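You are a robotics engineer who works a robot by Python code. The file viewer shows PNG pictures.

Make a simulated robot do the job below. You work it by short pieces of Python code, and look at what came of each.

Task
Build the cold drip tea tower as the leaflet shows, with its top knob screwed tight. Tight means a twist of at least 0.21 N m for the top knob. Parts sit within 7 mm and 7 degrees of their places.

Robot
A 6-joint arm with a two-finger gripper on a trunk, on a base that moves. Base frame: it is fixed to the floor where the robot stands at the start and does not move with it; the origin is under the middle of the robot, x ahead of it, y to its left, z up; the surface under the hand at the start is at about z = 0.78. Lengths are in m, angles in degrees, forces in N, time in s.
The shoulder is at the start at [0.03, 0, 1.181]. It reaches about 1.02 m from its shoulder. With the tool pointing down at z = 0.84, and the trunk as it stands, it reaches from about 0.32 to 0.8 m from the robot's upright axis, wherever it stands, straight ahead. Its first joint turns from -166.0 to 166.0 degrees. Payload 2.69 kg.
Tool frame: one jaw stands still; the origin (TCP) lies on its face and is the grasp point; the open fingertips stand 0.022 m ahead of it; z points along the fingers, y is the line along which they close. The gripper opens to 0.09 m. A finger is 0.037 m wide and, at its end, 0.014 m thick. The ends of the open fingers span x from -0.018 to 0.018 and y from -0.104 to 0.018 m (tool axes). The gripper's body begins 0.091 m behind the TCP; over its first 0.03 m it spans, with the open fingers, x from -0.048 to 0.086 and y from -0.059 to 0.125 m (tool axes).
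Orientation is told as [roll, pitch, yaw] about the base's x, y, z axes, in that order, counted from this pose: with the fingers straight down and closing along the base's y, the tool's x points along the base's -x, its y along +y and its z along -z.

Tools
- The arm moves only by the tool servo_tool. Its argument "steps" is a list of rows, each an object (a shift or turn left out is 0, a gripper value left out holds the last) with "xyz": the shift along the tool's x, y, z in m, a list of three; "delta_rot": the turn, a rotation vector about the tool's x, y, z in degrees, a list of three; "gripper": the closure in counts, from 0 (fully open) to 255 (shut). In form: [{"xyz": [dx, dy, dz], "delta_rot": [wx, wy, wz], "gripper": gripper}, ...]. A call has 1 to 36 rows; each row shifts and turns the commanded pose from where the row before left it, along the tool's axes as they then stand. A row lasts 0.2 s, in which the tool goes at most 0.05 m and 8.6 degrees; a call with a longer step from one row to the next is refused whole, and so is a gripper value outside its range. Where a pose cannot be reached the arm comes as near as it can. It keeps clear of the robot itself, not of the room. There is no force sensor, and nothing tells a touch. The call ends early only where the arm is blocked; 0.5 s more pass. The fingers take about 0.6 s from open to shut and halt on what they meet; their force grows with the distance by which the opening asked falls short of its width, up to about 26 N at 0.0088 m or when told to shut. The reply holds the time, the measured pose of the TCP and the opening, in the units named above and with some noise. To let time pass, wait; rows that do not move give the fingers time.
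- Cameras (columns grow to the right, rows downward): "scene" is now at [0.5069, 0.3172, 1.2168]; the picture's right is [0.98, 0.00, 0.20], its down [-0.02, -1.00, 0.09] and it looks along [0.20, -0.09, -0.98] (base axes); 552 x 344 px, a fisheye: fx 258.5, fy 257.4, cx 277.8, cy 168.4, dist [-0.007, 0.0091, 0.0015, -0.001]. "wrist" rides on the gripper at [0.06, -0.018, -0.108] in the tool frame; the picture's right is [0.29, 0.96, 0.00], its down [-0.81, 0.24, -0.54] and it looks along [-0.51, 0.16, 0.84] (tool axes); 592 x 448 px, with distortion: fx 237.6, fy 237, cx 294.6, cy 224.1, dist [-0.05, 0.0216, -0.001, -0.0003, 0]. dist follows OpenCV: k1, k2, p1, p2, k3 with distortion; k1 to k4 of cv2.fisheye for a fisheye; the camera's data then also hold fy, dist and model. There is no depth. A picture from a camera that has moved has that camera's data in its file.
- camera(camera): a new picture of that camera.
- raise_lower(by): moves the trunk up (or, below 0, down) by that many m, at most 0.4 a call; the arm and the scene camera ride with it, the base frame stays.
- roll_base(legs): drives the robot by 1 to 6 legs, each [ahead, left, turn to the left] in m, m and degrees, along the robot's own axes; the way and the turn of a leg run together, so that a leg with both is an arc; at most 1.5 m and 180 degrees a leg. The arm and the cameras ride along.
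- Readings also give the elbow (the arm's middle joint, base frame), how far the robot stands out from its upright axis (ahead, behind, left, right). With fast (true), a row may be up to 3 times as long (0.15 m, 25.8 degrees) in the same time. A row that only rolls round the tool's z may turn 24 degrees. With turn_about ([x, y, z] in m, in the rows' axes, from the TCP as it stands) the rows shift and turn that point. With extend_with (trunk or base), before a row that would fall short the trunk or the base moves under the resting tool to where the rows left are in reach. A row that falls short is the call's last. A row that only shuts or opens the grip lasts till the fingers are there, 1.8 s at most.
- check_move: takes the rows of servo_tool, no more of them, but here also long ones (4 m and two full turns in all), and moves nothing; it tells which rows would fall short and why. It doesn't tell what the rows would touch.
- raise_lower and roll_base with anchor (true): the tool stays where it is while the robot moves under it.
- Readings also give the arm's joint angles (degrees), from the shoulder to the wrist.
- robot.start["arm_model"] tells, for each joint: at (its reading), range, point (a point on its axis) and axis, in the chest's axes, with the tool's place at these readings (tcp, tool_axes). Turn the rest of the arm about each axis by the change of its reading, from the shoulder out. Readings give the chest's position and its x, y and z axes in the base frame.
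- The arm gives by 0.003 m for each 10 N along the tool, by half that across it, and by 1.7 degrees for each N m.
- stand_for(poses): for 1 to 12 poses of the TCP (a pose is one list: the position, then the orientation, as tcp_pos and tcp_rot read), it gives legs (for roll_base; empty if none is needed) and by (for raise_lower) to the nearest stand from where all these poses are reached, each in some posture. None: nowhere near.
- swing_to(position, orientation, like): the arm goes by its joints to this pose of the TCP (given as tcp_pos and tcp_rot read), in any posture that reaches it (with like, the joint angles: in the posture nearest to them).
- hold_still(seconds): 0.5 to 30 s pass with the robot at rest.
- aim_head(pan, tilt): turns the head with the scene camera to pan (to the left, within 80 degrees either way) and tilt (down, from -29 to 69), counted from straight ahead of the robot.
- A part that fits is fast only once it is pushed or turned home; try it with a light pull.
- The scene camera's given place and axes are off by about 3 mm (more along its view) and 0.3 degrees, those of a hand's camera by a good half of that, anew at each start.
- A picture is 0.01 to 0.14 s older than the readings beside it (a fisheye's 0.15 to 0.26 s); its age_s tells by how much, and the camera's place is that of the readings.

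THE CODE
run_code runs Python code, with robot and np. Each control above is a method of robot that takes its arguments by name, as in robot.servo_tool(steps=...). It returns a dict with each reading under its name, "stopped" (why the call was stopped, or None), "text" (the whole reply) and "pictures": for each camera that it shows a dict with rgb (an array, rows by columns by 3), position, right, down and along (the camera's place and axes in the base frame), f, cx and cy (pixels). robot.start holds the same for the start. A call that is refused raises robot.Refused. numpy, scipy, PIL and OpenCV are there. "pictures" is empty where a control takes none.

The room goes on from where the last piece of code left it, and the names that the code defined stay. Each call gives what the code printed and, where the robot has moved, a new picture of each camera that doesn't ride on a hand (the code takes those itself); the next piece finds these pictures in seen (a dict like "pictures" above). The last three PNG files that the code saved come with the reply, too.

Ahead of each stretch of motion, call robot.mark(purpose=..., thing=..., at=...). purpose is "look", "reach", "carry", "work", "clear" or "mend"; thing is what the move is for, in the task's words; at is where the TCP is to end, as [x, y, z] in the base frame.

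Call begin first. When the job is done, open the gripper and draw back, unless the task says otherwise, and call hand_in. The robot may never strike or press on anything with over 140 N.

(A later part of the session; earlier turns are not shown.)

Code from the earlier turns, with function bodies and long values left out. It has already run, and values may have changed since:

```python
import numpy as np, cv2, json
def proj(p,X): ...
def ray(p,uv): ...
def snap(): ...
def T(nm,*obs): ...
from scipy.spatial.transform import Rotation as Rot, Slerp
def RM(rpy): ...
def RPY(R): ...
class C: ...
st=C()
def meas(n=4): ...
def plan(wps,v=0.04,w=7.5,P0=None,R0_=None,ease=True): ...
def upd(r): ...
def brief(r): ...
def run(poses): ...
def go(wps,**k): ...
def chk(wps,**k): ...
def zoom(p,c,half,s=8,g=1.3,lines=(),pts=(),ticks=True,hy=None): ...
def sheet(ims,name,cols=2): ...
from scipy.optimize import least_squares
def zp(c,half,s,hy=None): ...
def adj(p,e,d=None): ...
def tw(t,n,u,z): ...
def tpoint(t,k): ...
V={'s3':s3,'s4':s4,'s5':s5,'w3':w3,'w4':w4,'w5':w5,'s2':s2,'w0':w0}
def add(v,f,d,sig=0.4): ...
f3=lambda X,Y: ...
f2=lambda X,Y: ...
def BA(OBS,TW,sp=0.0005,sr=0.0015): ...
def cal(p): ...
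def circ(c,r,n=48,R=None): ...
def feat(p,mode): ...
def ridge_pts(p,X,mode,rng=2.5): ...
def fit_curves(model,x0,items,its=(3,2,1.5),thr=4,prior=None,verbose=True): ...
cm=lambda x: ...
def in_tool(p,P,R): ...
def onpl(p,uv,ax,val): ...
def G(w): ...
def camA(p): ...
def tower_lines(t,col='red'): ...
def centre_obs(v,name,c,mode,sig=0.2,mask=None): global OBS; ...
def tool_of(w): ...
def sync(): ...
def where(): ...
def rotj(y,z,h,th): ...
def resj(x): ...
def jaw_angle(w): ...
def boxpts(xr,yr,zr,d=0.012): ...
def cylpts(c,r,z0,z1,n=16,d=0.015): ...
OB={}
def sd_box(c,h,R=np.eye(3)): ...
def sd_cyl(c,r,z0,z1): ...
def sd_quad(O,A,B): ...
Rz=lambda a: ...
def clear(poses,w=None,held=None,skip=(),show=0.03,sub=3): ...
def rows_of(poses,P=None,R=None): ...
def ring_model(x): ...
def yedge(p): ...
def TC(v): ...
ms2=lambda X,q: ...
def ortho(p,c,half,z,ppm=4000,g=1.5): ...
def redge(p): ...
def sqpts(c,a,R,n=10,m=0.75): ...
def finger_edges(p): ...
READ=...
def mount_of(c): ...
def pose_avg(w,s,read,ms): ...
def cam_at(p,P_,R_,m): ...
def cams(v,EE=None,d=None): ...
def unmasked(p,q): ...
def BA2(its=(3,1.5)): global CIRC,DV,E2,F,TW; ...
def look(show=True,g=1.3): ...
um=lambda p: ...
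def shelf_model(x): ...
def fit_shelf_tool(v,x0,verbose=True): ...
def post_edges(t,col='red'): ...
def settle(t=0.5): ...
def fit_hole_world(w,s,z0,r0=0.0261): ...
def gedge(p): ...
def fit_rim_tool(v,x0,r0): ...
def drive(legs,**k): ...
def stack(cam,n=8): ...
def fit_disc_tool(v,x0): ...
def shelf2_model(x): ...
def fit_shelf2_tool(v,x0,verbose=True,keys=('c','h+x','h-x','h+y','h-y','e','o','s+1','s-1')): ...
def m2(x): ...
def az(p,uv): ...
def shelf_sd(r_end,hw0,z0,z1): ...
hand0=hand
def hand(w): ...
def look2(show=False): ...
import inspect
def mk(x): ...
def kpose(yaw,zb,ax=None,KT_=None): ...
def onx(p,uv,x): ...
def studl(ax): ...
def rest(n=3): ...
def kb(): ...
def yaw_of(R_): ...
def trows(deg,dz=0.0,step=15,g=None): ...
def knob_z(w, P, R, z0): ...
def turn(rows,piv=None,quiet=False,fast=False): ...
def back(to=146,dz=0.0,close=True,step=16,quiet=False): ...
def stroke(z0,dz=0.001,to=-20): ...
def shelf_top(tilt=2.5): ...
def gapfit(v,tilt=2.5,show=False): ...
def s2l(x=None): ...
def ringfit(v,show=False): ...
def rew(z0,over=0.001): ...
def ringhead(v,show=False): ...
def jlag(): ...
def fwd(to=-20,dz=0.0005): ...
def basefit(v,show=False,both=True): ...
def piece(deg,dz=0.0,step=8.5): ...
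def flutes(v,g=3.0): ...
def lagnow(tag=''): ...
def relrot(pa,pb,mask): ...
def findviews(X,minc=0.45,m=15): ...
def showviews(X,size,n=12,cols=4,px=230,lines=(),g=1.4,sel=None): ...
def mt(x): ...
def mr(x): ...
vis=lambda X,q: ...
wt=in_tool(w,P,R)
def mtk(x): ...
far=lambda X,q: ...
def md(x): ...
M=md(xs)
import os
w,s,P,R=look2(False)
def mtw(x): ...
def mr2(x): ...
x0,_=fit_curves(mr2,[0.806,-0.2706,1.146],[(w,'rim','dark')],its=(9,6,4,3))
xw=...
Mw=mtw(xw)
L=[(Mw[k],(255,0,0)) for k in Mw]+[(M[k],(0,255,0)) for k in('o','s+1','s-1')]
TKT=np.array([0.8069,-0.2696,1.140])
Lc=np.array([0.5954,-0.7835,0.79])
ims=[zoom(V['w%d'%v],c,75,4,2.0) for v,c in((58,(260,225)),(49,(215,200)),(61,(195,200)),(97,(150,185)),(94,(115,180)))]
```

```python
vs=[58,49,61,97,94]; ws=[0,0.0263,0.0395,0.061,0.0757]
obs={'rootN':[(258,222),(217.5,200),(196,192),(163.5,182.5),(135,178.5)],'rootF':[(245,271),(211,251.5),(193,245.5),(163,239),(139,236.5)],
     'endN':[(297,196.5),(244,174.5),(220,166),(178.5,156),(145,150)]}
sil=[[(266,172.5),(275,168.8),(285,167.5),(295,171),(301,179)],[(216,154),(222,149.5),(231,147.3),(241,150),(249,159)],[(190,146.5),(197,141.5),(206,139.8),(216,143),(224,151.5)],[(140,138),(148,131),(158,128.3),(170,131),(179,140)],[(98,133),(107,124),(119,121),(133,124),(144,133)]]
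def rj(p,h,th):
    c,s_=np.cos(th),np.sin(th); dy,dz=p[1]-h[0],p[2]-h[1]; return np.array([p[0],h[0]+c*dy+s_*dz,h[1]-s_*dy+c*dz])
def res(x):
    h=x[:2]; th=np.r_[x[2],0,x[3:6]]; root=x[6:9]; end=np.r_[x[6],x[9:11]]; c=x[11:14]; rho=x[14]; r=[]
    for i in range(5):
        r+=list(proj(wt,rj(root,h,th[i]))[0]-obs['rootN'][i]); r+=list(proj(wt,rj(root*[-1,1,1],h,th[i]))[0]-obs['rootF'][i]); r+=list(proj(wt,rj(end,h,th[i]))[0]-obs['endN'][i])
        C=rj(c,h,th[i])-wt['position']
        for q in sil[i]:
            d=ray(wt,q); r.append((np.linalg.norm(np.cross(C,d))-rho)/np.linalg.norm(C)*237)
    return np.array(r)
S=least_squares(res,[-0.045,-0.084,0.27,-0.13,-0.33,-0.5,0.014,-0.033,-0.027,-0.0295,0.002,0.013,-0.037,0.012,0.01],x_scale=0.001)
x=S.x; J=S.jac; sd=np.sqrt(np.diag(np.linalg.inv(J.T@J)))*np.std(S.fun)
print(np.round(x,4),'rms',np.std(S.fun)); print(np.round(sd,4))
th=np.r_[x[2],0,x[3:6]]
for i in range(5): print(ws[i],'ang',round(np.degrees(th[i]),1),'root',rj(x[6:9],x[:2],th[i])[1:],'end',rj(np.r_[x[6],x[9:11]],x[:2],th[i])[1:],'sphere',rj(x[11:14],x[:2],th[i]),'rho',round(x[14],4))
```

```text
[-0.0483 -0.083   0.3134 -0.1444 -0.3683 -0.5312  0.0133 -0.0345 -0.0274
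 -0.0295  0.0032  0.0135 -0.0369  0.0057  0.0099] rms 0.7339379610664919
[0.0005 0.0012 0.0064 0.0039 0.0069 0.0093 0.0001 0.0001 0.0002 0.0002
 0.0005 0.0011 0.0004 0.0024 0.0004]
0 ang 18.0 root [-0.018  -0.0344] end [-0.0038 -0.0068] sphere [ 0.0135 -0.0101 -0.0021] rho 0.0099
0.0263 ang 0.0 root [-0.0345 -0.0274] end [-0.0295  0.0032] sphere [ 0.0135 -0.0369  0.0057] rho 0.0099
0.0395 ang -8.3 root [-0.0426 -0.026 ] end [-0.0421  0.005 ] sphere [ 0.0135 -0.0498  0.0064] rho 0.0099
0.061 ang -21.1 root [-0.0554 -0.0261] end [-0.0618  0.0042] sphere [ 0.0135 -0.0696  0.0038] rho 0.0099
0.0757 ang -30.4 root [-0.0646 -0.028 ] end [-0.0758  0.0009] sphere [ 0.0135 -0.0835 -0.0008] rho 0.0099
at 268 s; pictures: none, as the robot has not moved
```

```python
HINGE=np.array([-0.0483,-0.083])
JW=np.array(ws+[0.09]); JT=np.r_[th,-0.70]
def jawpts(wd):
    t=np.interp(wd,JW,JT); pts=[]
    for a in np.linspace(0,2*np.pi,12,endpoint=False):
        for X,k in((-0.0135,1),(0,1),(0.0135,1),(-0.0205,.7),(0.0205,.7)): pts.append([X,-0.0369+0.0099*k*np.cos(a),0.0057+0.0099*k*np.sin(a)])
    pts+=[[sg*0.0234,-0.0369,0.0057] for sg in(1,-1)]
    for y_,z_ in[(-0.0345,-0.0274),(-0.032,-0.012),(-0.052,-0.004),(-0.058,-0.018),(-0.063,-0.035),(-0.067,-0.055),(-0.067,-0.08),(-0.040,-0.05)]:
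        pts+=[[X,y_,z_] for X in(-0.02,-0.01,0,0.01,0.02)]
    return np.array([rj(p,HINGE,t) for p in pts])
def hand(w):
    H=hand0(w); H['moving']=jawpts(w); H['head']=np.r_[boxpts((-.036,.052),(.07,.128),(-.11,-.062)),boxpts((-.06,.05),(.05,.11),(-.19,-.10))]; H['wcam']=boxpts((.04,.087),(-.045,.012),(-.135,-.091)); return H
def ml(x): return {'top':circ(x[:3],x[3],72),'bot':circ([x[0],x[1],x[4]],x[3],72),'h':circ(x[:3],x[5],32)}
def nearside(p,sg=1): return lambda X,q:sg*((X[:,:2]-X[:,:2].mean(0))@(p['position'][:2]-X[:,:2].mean(0)))/np.linalg.norm(p['position'][:2]-X[:,:2].mean(0))>0.008
pv=[cams(16)[0],cams(18)[0],cams(18)[1],cams(15)[1],cams(93)[1],cams(98)[1],cams(50)[0]]
items=[]
for p in pv: items+=[(p,'top','cedge',nearside(p,-1)),(p,'bot','cedge',nearside(p,1)),(p,'h','edge')]
items+=[(p,'top','edge',nearside(p,1)) for p in pv[:3]]
xl,d=fit_curves(ml,[0.5954,-0.7835,0.795,0.029,0.785,0.006],items,its=(4,2.5,1.5),thr=3)
Ml=ml(xl); L=[(Ml['top'],(255,0,0)),(Ml['bot'],(0,255,0)),(Ml['h'],(255,255,0)),(circ([xl[0],xl[1],0.7815],0.026),(0,255,255))]
showviews(Lc,0.055,px=230,g=1.7,lines=L,sel=[(16,'w'),(18,'w'),(18,'s'),(15,'s'),(93,'s'),(98,'s'),(50,'w'),(99,'s')])
```

```text
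fit [ 0.5946 -0.7831  0.7969  0.0283  0.7823  0.0067] med|r| 0.29 n [16, 19, 30, 24, 16, 32, 0, 11, 24, 27, 15, 33, 30, 22, 29, 29, 29, 33, 16, 18, 17, 19, 20, 16]
18 s 0.195 [48. 21.] 52
16 w 0.255 [542. 155.] 42
18 w 0.261 [529. 153.] 44
15 s 0.394 [ 65. 235.] 54
93 s 0.547 [110.  31.] 42
50 w 0.656 [552.  99.] 46
99 s 0.703 [ 77. 154.] 39
98 s 0.717 [ 85. 152.] 41
at 268 s; pictures: c.png
```

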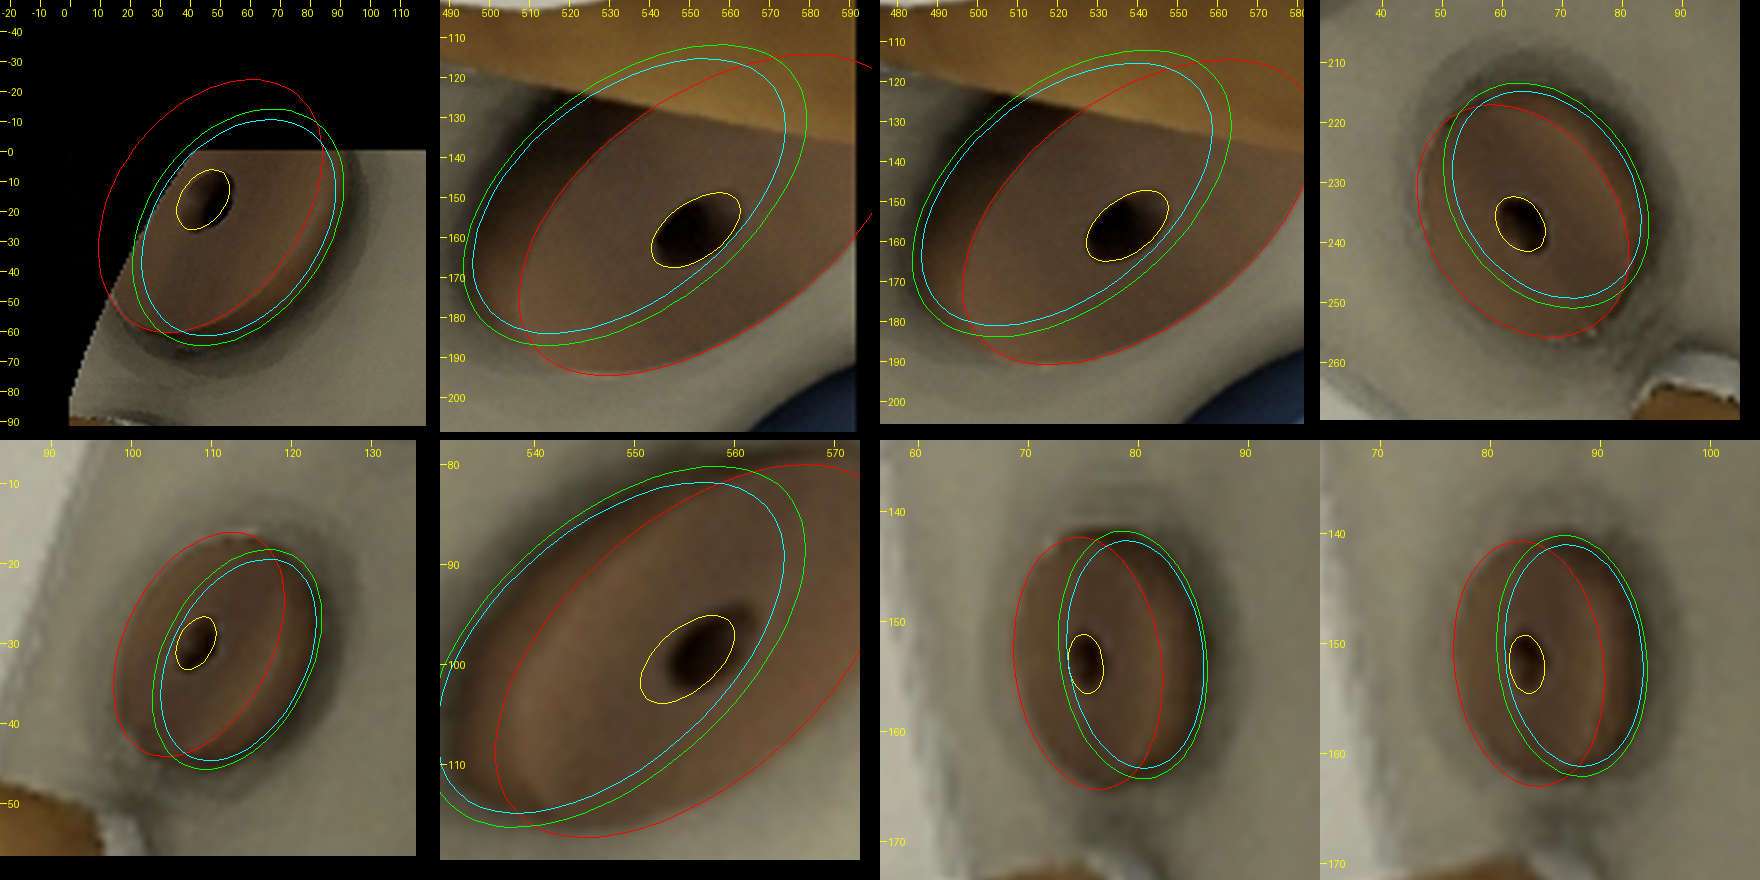

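```python
def clo(f): return [c.cell_contents for c in f.__closure__]
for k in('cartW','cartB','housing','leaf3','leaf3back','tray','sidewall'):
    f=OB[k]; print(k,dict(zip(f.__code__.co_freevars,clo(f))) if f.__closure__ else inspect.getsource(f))
def cyl_lines(k,col=(255,0,0)):
    d=dict(zip(OB[k].__code__.co_freevars,clo(OB[k]))); return [(circ([d['c'][0],d['c'][1],z],d['r']),col) for z in(d['z0'],d['z1'])]
L=cyl_lines('cartW')+cyl_lines('cartB')+cyl_lines('housing')
ims=[zoom(cams(v)[i],proj(cams(v)[i],[0.59,-0.78,0.84])[0],hf,sc,1.5,L) for v,i,hf,sc in((15,1,110,4),(99,1,73,6),(77,1,88,5),(50,0,110,4))]
sheet(ims,'c.png',2)
```

```text
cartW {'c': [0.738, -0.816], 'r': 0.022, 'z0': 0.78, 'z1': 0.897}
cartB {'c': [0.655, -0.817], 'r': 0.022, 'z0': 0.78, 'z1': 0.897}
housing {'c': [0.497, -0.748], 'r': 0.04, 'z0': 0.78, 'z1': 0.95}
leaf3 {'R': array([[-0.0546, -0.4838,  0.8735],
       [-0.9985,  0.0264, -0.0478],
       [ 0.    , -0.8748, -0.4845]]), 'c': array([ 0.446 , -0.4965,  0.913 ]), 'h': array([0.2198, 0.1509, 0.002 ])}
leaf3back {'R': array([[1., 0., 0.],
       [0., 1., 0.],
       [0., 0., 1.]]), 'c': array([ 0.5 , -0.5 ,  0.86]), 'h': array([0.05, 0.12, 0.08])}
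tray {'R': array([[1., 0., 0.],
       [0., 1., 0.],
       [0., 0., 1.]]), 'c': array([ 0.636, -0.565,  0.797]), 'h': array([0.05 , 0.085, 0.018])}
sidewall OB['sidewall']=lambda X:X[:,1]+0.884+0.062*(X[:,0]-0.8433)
at 268 s; pictures: c.png
```

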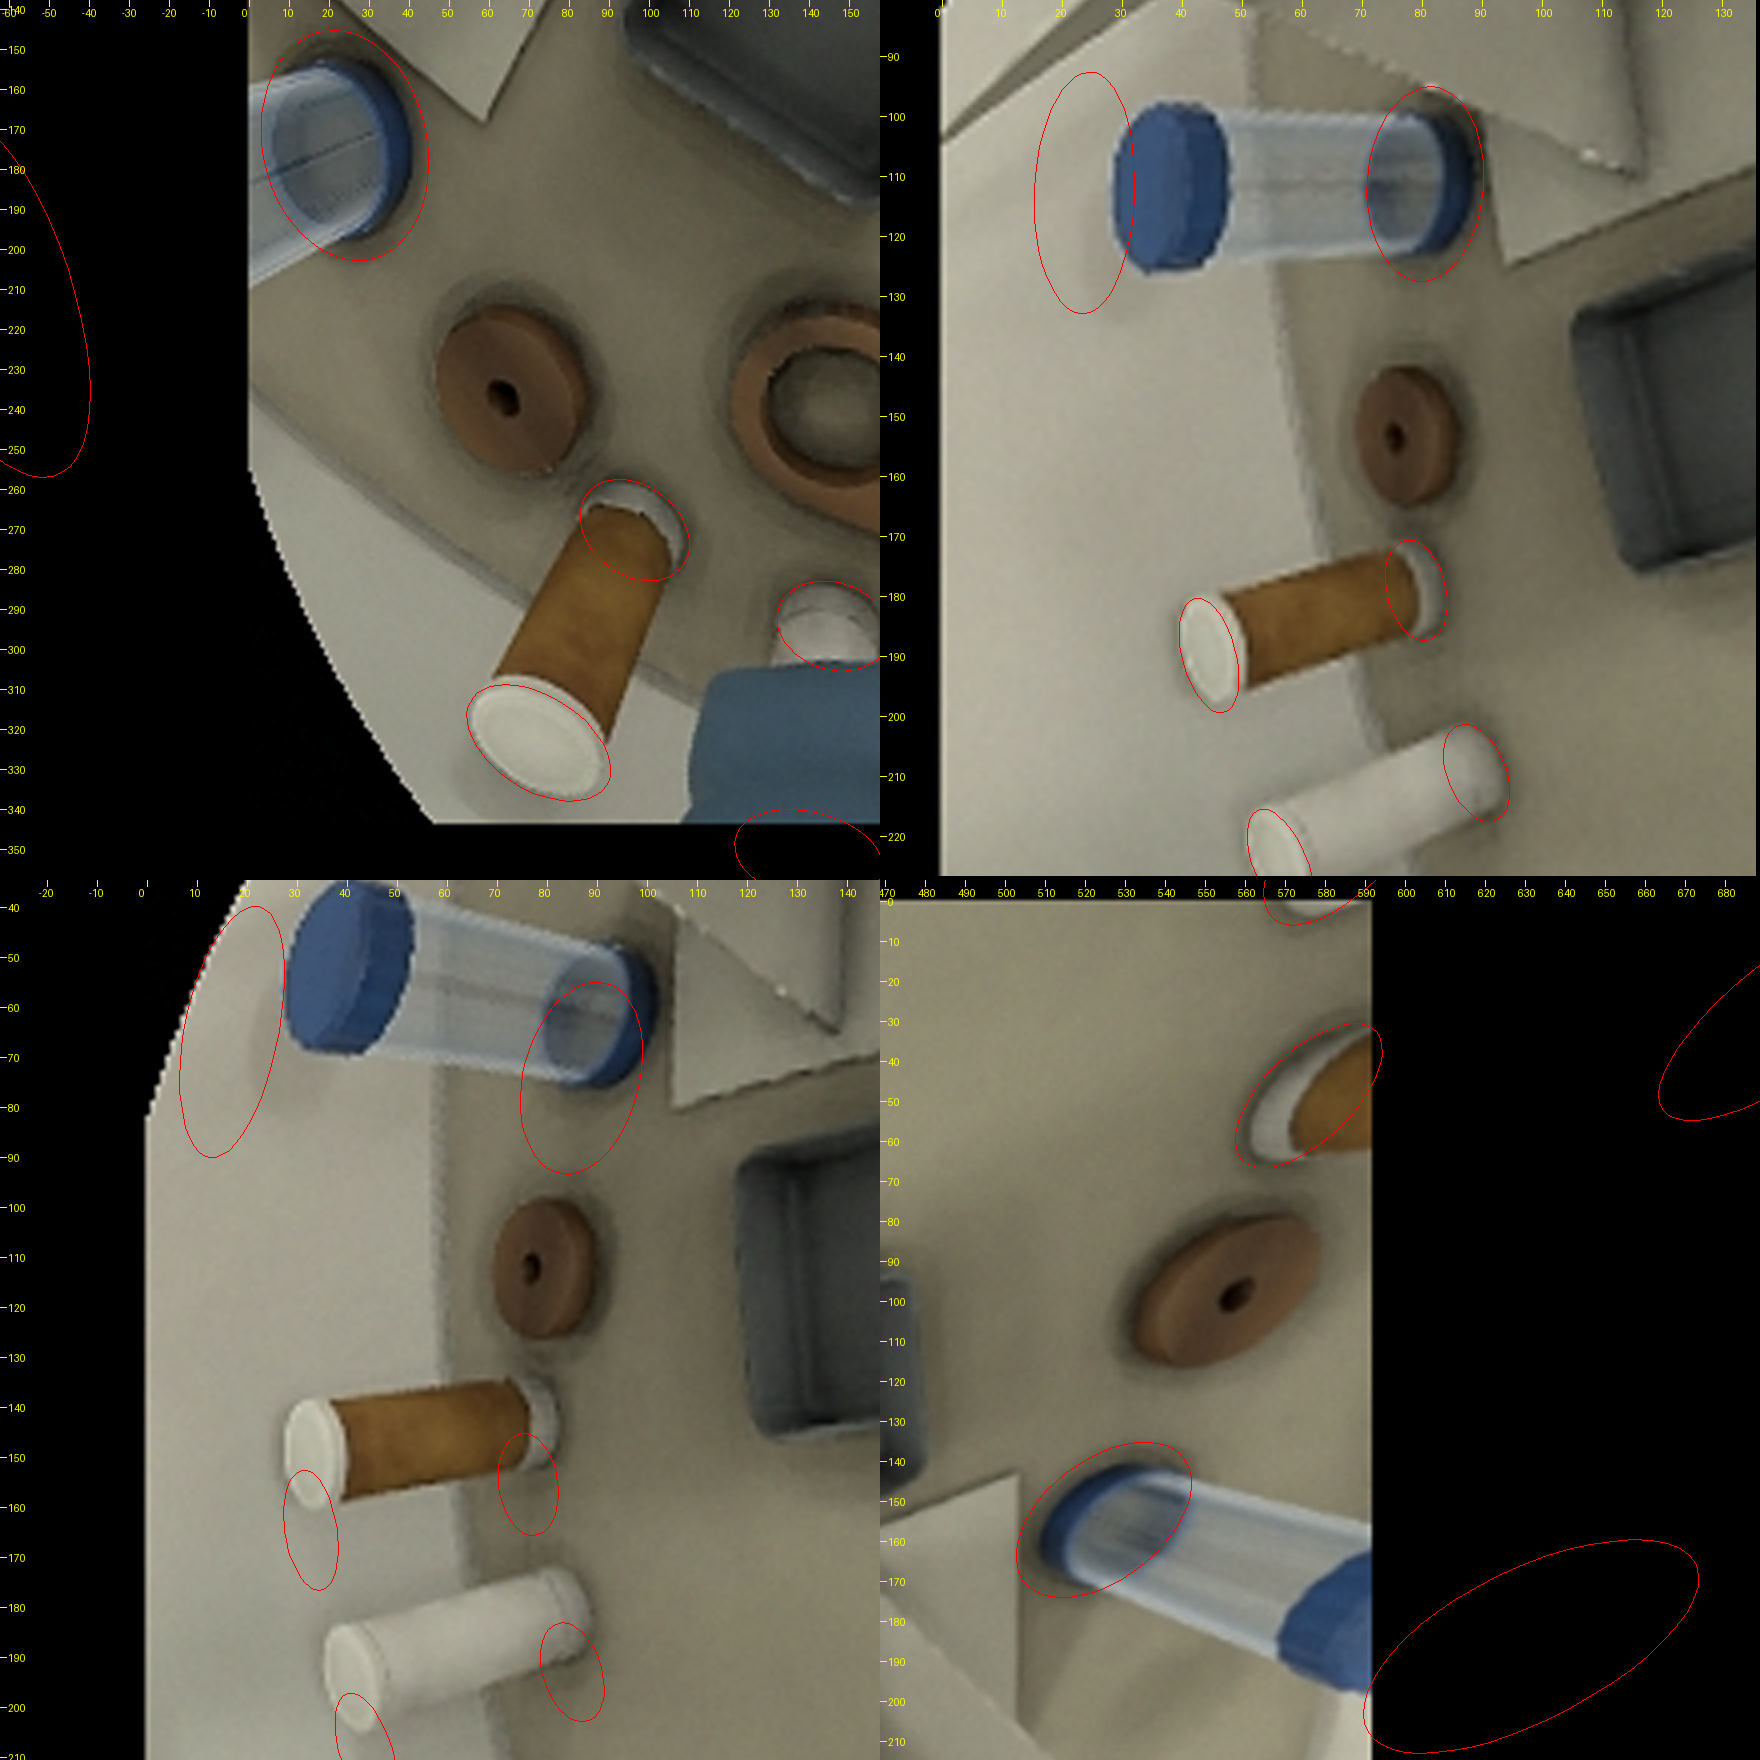

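```python
def mh(x): return {'t':circ(x[:3],x[3],48),'b':circ([x[0],x[1],0.783],x[3],48)}
pv=[cams(99)[1],cams(98)[1],cams(101)[1]]
xh,_=fit_curves(mh,[0.497,-0.745,0.918,0.031],[(p,'t','cedge',nearside(p,-1)) for p in pv]+[(p,'b','cedge',nearside(p,1)) for p in pv+[cams(15)[1],cams(50)[0]]],its=(4,2.5,1.5))
OB['housing']=sd_cyl(xh[:2],xh[3]+0.001,0.78,xh[2]+0.003); OB['cartB']=sd_cyl([0.655,-0.817],0.021,0.78,0.896)
LID=np.array([0.5946,-0.7831]); RL=0.0287; ZL=0.797; ZT=0.7815
def lidpose(yaw,al=8,be=0,gap=0.001,zc=0.0015,c=None,zt=None):
    c=LID if c is None else c; zt=ZT if zt is None else zt
    R_=RM([0,0,yaw])@Rot.from_rotvec([0,np.radians(be),0]).as_matrix()@Rot.from_rotvec([-np.radians(al),0,0]).as_matrix()
    H=hand(0.058); low=min((np.r_[H['moving'],H['fixed']]@R_.T)[:,2])
    z=zt+zc-low; ydir=RM([0,0,yaw])[:,1]
    e=np.r_[c,zt+0.0155]+ydir*(RL+gap)      # point of the fixed face at the lid's top edge
    t=(e[2]-z)/R_[2,2]; return e-t*R_[:,2],R_
p_,R_=lidpose(0); H=hand(0.058); print('moving low',(H['moving']@R_.T+p_)[:,2].min(),'fixed low',(H['fixed']@R_.T+p_)[:,2].min(),p_)
for yaw in range(-60,121,10):
    p_,R_=lidpose(yaw); H=hand(0.070); best={}
    for dz in(0,0.03,0.06,0.1,0.15,0.2,0.25):
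        for hn,X in H.items():
            for on in('cartB','cartW','housing','leaf3','leaf3back','tray','sidewall'):
                d=OB[on](X@R_.T+p_+[0,0,dz]).min(); best[hn+'/'+on]=min(best.get(hn+'/'+on,9),d)
    print(yaw,[(k,round(v*1000)) for k,v in sorted(best.items(),key=lambda kv:kv[1])[:4]])
```

```text
fit [ 0.4989 -0.7424  0.922   0.0306] med|r| 0.23 n [20, 20, 20, 21, 21, 18, 19, 12]
moving low 0.7829999999999999 fixed low 0.7846649384661887 [ 0.5946 -0.7547  0.8065]
-60 [('wcam/housing', -2), ('body/cartB', 1), ('body/housing', 4), ('body/sidewall', 13)]
-50 [('wcam/housing', -14), ('body/cartB', 0), ('body/housing', 11), ('body/sidewall', 11)]
-40 [('wcam/housing', -19), ('body/cartB', 0), ('body/sidewall', 12), ('wrist/sidewall', 16)]
-30 [('wcam/housing', -15), ('body/cartB', -2), ('wrist/sidewall', 14), ('body/sidewall', 14)]
-20 [('wcam/housing', -15), ('body/cartB', -3), ('wrist/sidewall', 13), ('wcam/leaf3', 16)]
-10 [('wcam/housing', -17), ('body/cartB', -5), ('wrist/sidewall', 13), ('body/housing', 20)]
0 [('wcam/housing', -16), ('body/cartB', -7), ('wrist/sidewall', 13), ('body/housing', 14)]
10 [('body/cartB', -8), ('wcam/housing', -2), ('body/housing', 6), ('head/housing', 6)]
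20 [('body/cartB', -8), ('head/housing', -5), ('body/housing', -5), ('head/leaf3', -2)]
30 [('head/housing', -21), ('body/housing', -10), ('moving/cartB', -6), ('body/cartB', -5)]
40 [('head/housing', -26), ('moving/cartB', -15), ('body/housing', -4), ('head/leaf3', -2)]
50 [('head/housing', -31), ('moving/cartB', -14), ('wcam/sidewall', -5), ('head/leaf3', -2)]
60 [('head/housing', -26), ('moving/cartB', -13), ('wcam/sidewall', -8), ('head/leaf3', -2)]
70 [('head/housing', -27), ('moving/cartB', -14), ('wcam/sidewall', -8), ('head/leaf3', -2)]
80 [('head/housing', -30), ('moving/cartB', -16), ('wcam/sidewall', -5), ('head/leaf3', -2)]
90 [('head/housing', -26), ('moving/cartB', -7), ('body/cartB', -4), ('wcam/sidewall', -3)]
100 [('head/housing', -11), ('body/housing', -9), ('body/cartB', -8), ('wcam/sidewall', -6)]
110 [('head/sidewall', -21), ('head/housing', -13), ('body/housing', -8), ('body/cartB', -8)]
120 [('head/sidewall', -39), ('head/housing', -8), ('body/cartB', -8), ('wcam/cartB', -6)]
at 268 s; pictures: none, as the robot has not moved
```

```python
def lidclear(yaw,al,be,wd=0.068,dzs=(0,0.03,0.07,0.12,0.18,0.25),lean=0.0):
    p_,R_=lidpose(yaw,al,be); H=HH if wd==0.068 else hand(wd); best={}
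    for dz in dzs:
        for hn,X in H.items():
            Xw=X@R_.T+p_+[0,lean*dz,dz]
            for on in('cartB','cartW','housing','leaf3','leaf3back','tray','sidewall'):
                d=OB[on](Xw).min(); best[hn+'/'+on]=min(best.get(hn+'/'+on,9),d)
    return [(k,round(v*1000)) for k,v in sorted(best.items(),key=lambda kv:kv[1])[:5]]
HH=hand(0.068); out=[]
for yaw in range(-130,30,5):
    for be in(-12,-8,-4,0,4,8,12):
        c=lidclear(yaw,7.5,be); out.append((c[0][1],yaw,be,c))
out.sort(key=lambda o:-o[0])
for o in out[:14]: print(o[1:])
```

```text
(-80, -12, [('fixed/cartB', 4), ('moving/housing', 7), ('body/housing', 7), ('body/cartB', 14), ('wrist/leaf3', 15)])
(-80, -8, [('fixed/cartB', 4), ('body/housing', 7), ('moving/housing', 9), ('body/cartB', 10), ('head/cartW', 12)])
(-80, -4, [('fixed/cartB', 4), ('head/cartW', 5), ('body/cartB', 6), ('body/housing', 8), ('moving/housing', 12)])
(-75, -4, [('body/housing', 3), ('body/cartB', 6), ('fixed/cartB', 8), ('moving/housing', 15), ('head/cartW', 17)])
(-75, -8, [('body/housing', 2), ('fixed/cartB', 8), ('body/cartB', 10), ('moving/housing', 12), ('wcam/housing', 17)])
(-75, 0, [('body/cartB', 2), ('body/housing', 6), ('fixed/cartB', 7), ('head/cartW', 11), ('head/cartB', 16)])
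(-70, 0, [('body/cartB', 2), ('body/housing', 4), ('fixed/cartB', 12), ('wcam/housing', 12), ('head/cartB', 16)])
(-75, -12, [('body/housing', 1), ('fixed/cartB', 8), ('moving/housing', 8), ('wrist/leaf3', 11), ('body/cartB', 14)])
(-65, 0, [('body/cartB', 1), ('body/housing', 4), ('wcam/housing', 6), ('fixed/cartB', 15), ('head/cartB', 16)])
(-85, -12, [('fixed/cartB', 0), ('moving/housing', 6), ('head/cartW', 7), ('body/housing', 12), ('body/cartB', 13)])
(-85, -8, [('fixed/cartB', 0), ('head/cartW', 0), ('moving/housing', 8), ('body/cartB', 10), ('body/housing', 12)])
(-70, -4, [('body/housing', 0), ('body/cartB', 6), ('wcam/housing', 12), ('fixed/cartB', 12), ('moving/housing', 19)])
(-80, 0, [('head/cartW', -1), ('body/cartB', 2), ('fixed/cartB', 3), ('body/housing', 9), ('head/cartB', 14)])
(-75, 4, [('body/cartB', -1), ('fixed/cartB', 1), ('wrist/sidewall', 2), ('head/cartW', 4), ('body/sidewall', 10)])
at 268 s; pictures: none, as the robot has not moved
```

```python
robot.mark(purpose='clear',thing='tank',at=[0.765,-0.265,1.195])
go([(st.P+[-0.001,0,0.025],None,None,0.025),([0.762,-0.266,1.197],RM([0,0,67]),None,0.03)])
YL,AL,BL=-73,7.5,-4
Pl,Rl=lidpose(YL,AL,BL)
robot.mark(purpose='reach',thing='lid',at=[float(v) for v in Pl])
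drive([[-0.012,-0.26,0]])
wps=[([0.68,-0.68,1.12],RM([0,0,-15]),G(0.069),0.048),(Pl+[0.004,0.012,0.17],Rl,None,0.04),(Pl+[0.001,0.003,0.085],Rl,None,0.03)]
r=chk(wps+[(Pl,Rl,None)]); ps=plan(wps,w=8.4); clear(ps)
if 'every row' in r['text']:
    run(ps); settle(); w,s,P,R=look2(True)
```

```text
t 269.6 tcp [0.7627, -0.2673, 1.197] [0.0, 0.0, 66.8] w 0.0741 J [23.3, 47.8, 0.0, 46.0, 0.0, 85.9, -90.4] out [0.773, 0.27, 0.27, 0.367] stopped None
   meas-cmd mm [ 0.7 -1.3  0. ] deg [ 0.   0.  -0.2]
[0.0672, -0.2372, -0.7] None
t 271.8 tcp [0.7459, -0.5268, 1.1959] [0.0, 0.0, 66.6] w 0.0741 J [23.3, 47.8, 0.0, 46.2, 0.0, 85.8, -90.6] out [0.772, 0.27, 0.27, 0.368] stopped None
   meas-cmd mm [0. 0. 0.] deg [0. 0. 0.]
every row is in reach
20 rows; clear mm: [('fixed/cartB', 13, 19), ('moving/housing', 15, 19), ('body/leaf3', 25, 19), ('wcam/leaf3', 26, 18)]
t 276.2 tcp [0.6223, -0.7709, 0.8939] [7.3, -4.1, -72.7] w 0.0696 J [46.4, 65.1, 0.0, 60.0, 6.7, 48.1, 21.1] out [0.673, 0.27, 0.27, 0.582] stopped None
   meas-cmd mm [-0.3  0.2  2.2] deg [-0.15  0.16  0.29]
t 276.7 tcp [0.6216, -0.7712, 0.8936] [7.4, -3.8, -73.2] w 0.0696 J [46.3, 65.1, 0.0, 59.9, 6.6, 48.2, 21.7] out [0.674, 0.27, 0.27, 0.582] stopped None
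   meas-cmd mm [-1.  -0.1  1.9] deg [ 0.16  0.15 -0.21]
view 102 pose [ 0.6221 -0.7708  0.8939] [  7.36  -3.85 -73.18] pose-cmd mm [-0.5  0.3  2.1] deg [ 0.1   0.17 -0.19]
at 277 s; pictures: scene, a.png, b.png
```

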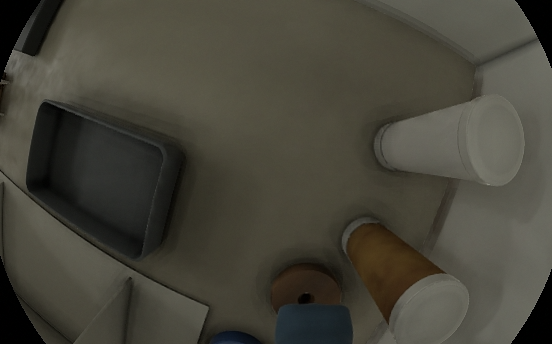

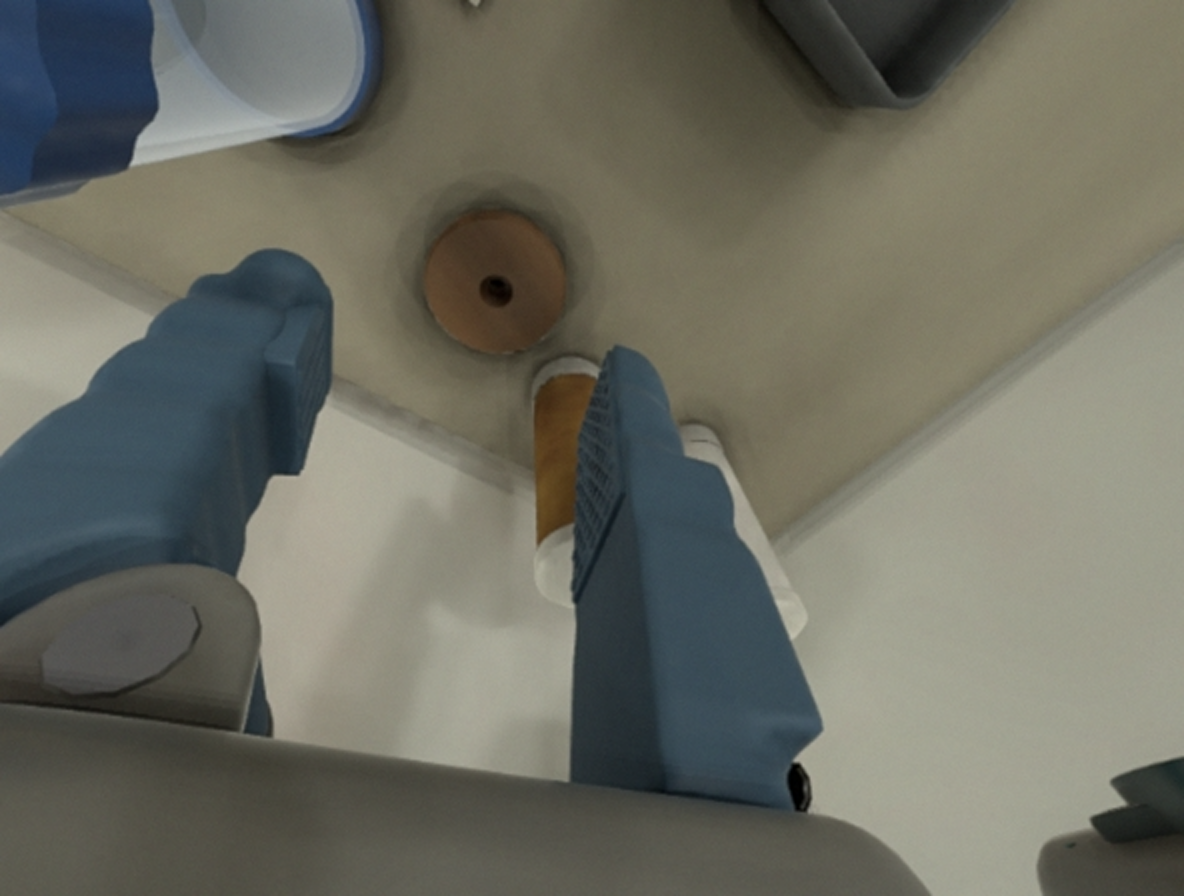

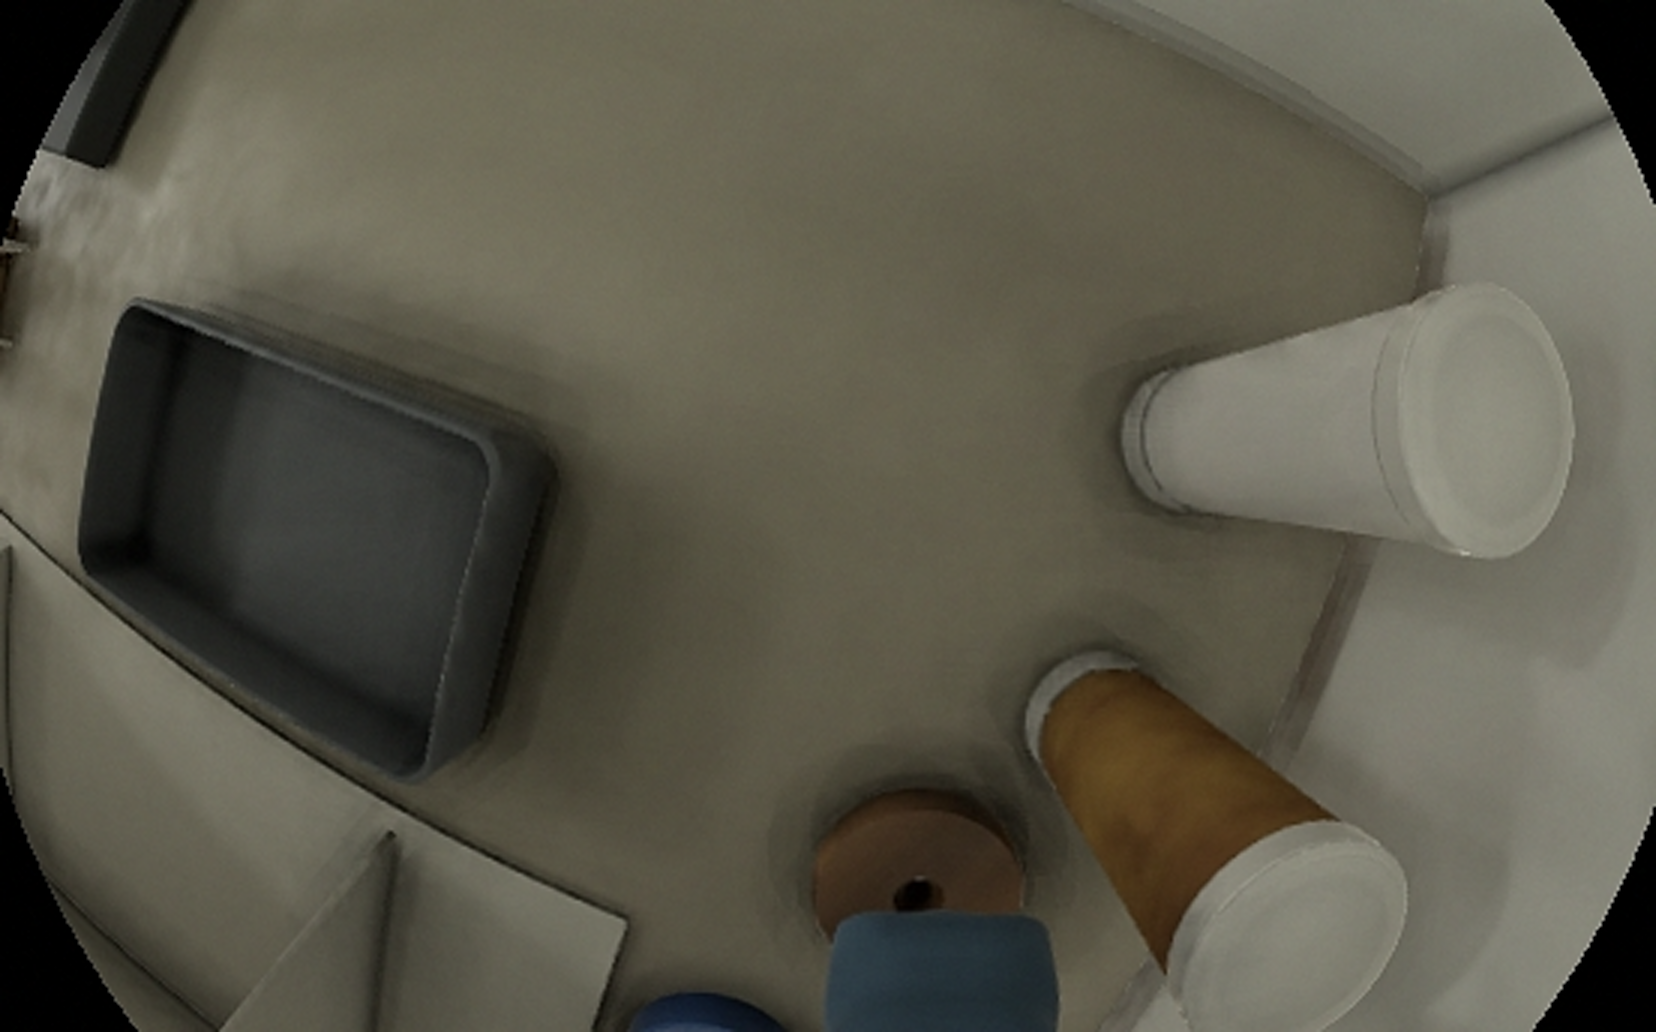

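```python
for v in (94,98,101,102):
    P_,R_=pose_avg(V['w%d'%v],V['s%d'%v],READ[v],None); p=V['s%d'%v]
    A=R_.T@camA(p); print(v,np.round(R_.T@(p['position']-P_),4),np.round(Rot.from_matrix(A@st.head[1].T).as_rotvec(degrees=True),2))
xw,_=fit_curves(ml,xl,[(w,'top','cedge',nearside(w,-1)),(w,'top','edge',nearside(w,1)),(w,'h','edge')],its=(4,2.5,1.5),thr=3,prior=lambda x:np.array([(x[2]-0.797)*20000,(x[4]-0.784)*1000]))
xb,_=fit_curves(ml,xl,[(w,'top','cedge',nearside(w,-1)),(w,'top','edge',nearside(w,1)),(w,'h','edge'),(s,'top','edge',lambda X,q:q[:,1]<300),(s,'h','edge',lambda X,q:q[:,1]<300),(s,'bot','cedge',lambda X,q:q[:,1]<280)],its=(4,2.5,1.5),thr=3)
Ml=ml(xw); L=[(Ml['top'],(255,0,0)),(Ml['bot'],(0,255,0)),(Ml['h'],(255,255,0))]+cyl_lines('cartB')+cyl_lines('cartW')+cyl_lines('housing')
sheet([zoom(w,(248,142),55,8,1.6,L),zoom(s,(306,289),55,8,2.2,L),zoom(w,(150,150),150,3,1.4,L),zoom(s,(400,220),130,3,1.6,L)],'c.png',2)
```

```text
94 [ 0.0092  0.0986 -0.0708] [0.03 0.03 0.06]
98 [ 0.0098  0.0984 -0.0712] [-0.01 -0.07 -0.02]
101 [ 0.0098  0.0981 -0.0706] [-0.03  0.01  0.08]
102 [ 0.0097  0.099  -0.071 ] [-0.03  0.03 -0.01]
fit [ 0.5959 -0.7837  0.797   0.0293  0.784   0.0068] med|r| 0.35 n [23, 18, 33]
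fit [ 0.5955 -0.7832  0.7977  0.029   0.7827  0.0071] med|r| 0.32 n [28, 18, 29, 32, 16, 25]
at 277 s; pictures: c.png
```

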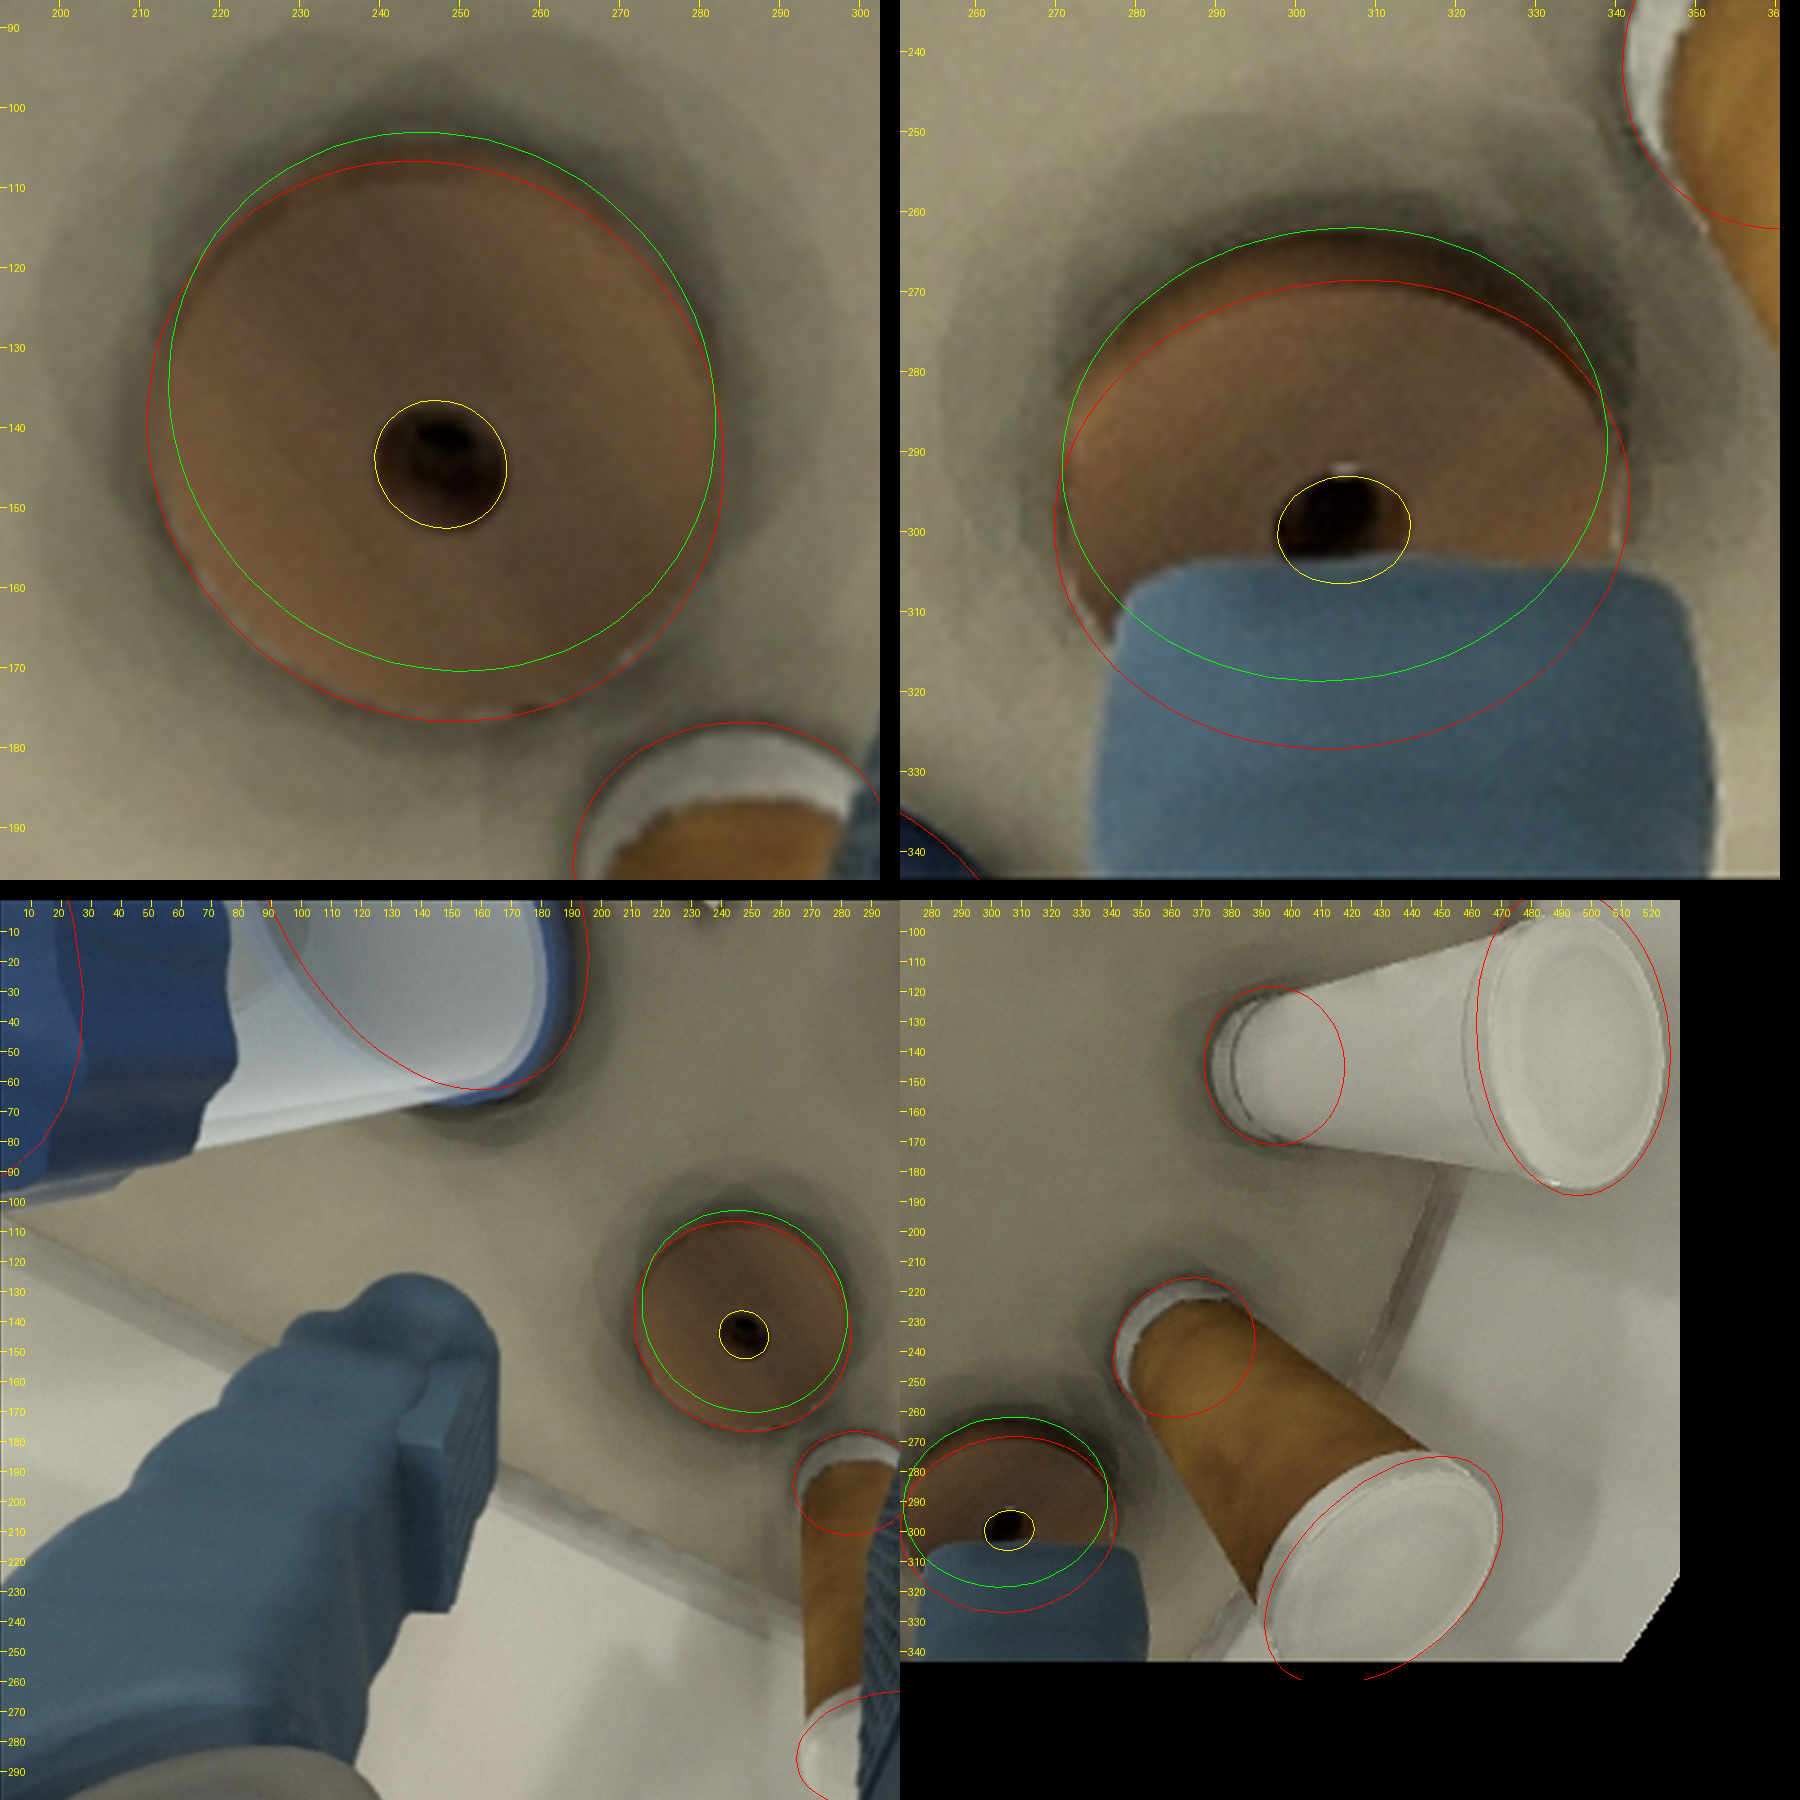

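```python
LID=np.array([0.5956,-0.7835])
def mh(x): return {'t':circ(x[:3],x[3],72),'b':circ([x[0],x[1],0.784],x[4],72)}
pv=[cams(99)[1],cams(98)[1],cams(101)[1]]
xh,_=fit_curves(mh,[0.497,-0.746,0.922,0.031,0.031],[(p,'t','cedge',nearside(p,-1)) for p in pv]+[(p,'b','cedge',nearside(p,1)) for p in [cams(15)[1],cams(50)[0],w,w,s]],its=(4,2.5,1.5))
OB['housing']=sd_cyl(xh[:2],0.0325,0.78,xh[2]+0.001); OB['cartB']=sd_cyl([0.6545,-0.8175],0.0205,0.78,0.896)
print('hinge cap',[np.round(onx(wt,(60,322),X),4) for X in(0.02,0.025,0.03,0.035)])
def hand(w):
    H=hand0(w); H['moving']=jawpts(w); H['head']=np.r_[boxpts((-.036,.052),(.07,.128),(-.11,-.062)),boxpts((-.06,.05),(.05,.11),(-.19,-.10))]; H['wcam']=boxpts((.04,.087),(-.04,.012),(-.135,-.091))
    B=H['body']; H['body']=B[~((np.abs(B[:,0])>0.041)&(B[:,1]<-0.051))]; return H
HH=hand(0.068); out=[]
for yaw in range(-84,-60,3):
    for be in(-6,-4,-2,0):
        c=lidclear(yaw,7.5,be); out.append((c[0][1],yaw,be,c))
out.sort(key=lambda o:-o[0])
for o in out[:8]: print(o[1:])
sheet([zoom(w,(100,70),100,5,1.4,cyl_lines('housing'),hy=70)],'c.png',1)
```

```text
fit [ 0.4984 -0.7434  0.9243  0.0268  0.0291] med|r| 0.18 n [29, 29, 29, 5, 23, 11, 11, 8]
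hinge cap [array([ 0.02  , -0.0434, -0.0865]), array([ 0.025 , -0.0403, -0.0892]), array([ 0.03  , -0.0372, -0.0919]), array([ 0.035 , -0.0341, -0.0946])]
(-78, -6, [('fixed/cartB', 6), ('body/housing', 7), ('body/cartB', 8), ('moving/housing', 12), ('head/cartW', 13)])
(-78, -4, [('body/cartB', 6), ('fixed/cartB', 6), ('body/housing', 9), ('head/cartW', 10), ('moving/housing', 13)])
(-75, -6, [('body/housing', 6), ('fixed/cartB', 8), ('body/cartB', 8), ('moving/housing', 13), ('head/cartW', 20)])
(-75, -4, [('body/cartB', 6), ('body/housing', 7), ('fixed/cartB', 8), ('moving/housing', 15), ('head/cartW', 17)])
(-72, -4, [('body/cartB', 6), ('body/housing', 6), ('fixed/cartB', 11), ('moving/housing', 17), ('head/cartB', 20)])
(-69, -4, [('body/cartB', 5), ('body/housing', 6), ('fixed/cartB', 13), ('wcam/housing', 16), ('moving/housing', 19)])
(-66, -4, [('body/cartB', 5), ('body/housing', 6), ('wcam/housing', 12), ('fixed/cartB', 15), ('head/cartB', 21)])
(-63, -4, [('body/cartB', 5), ('body/housing', 6), ('wcam/housing', 9), ('fixed/cartB', 17), ('wcam/leaf3', 18)])
at 277 s; pictures: c.png
```

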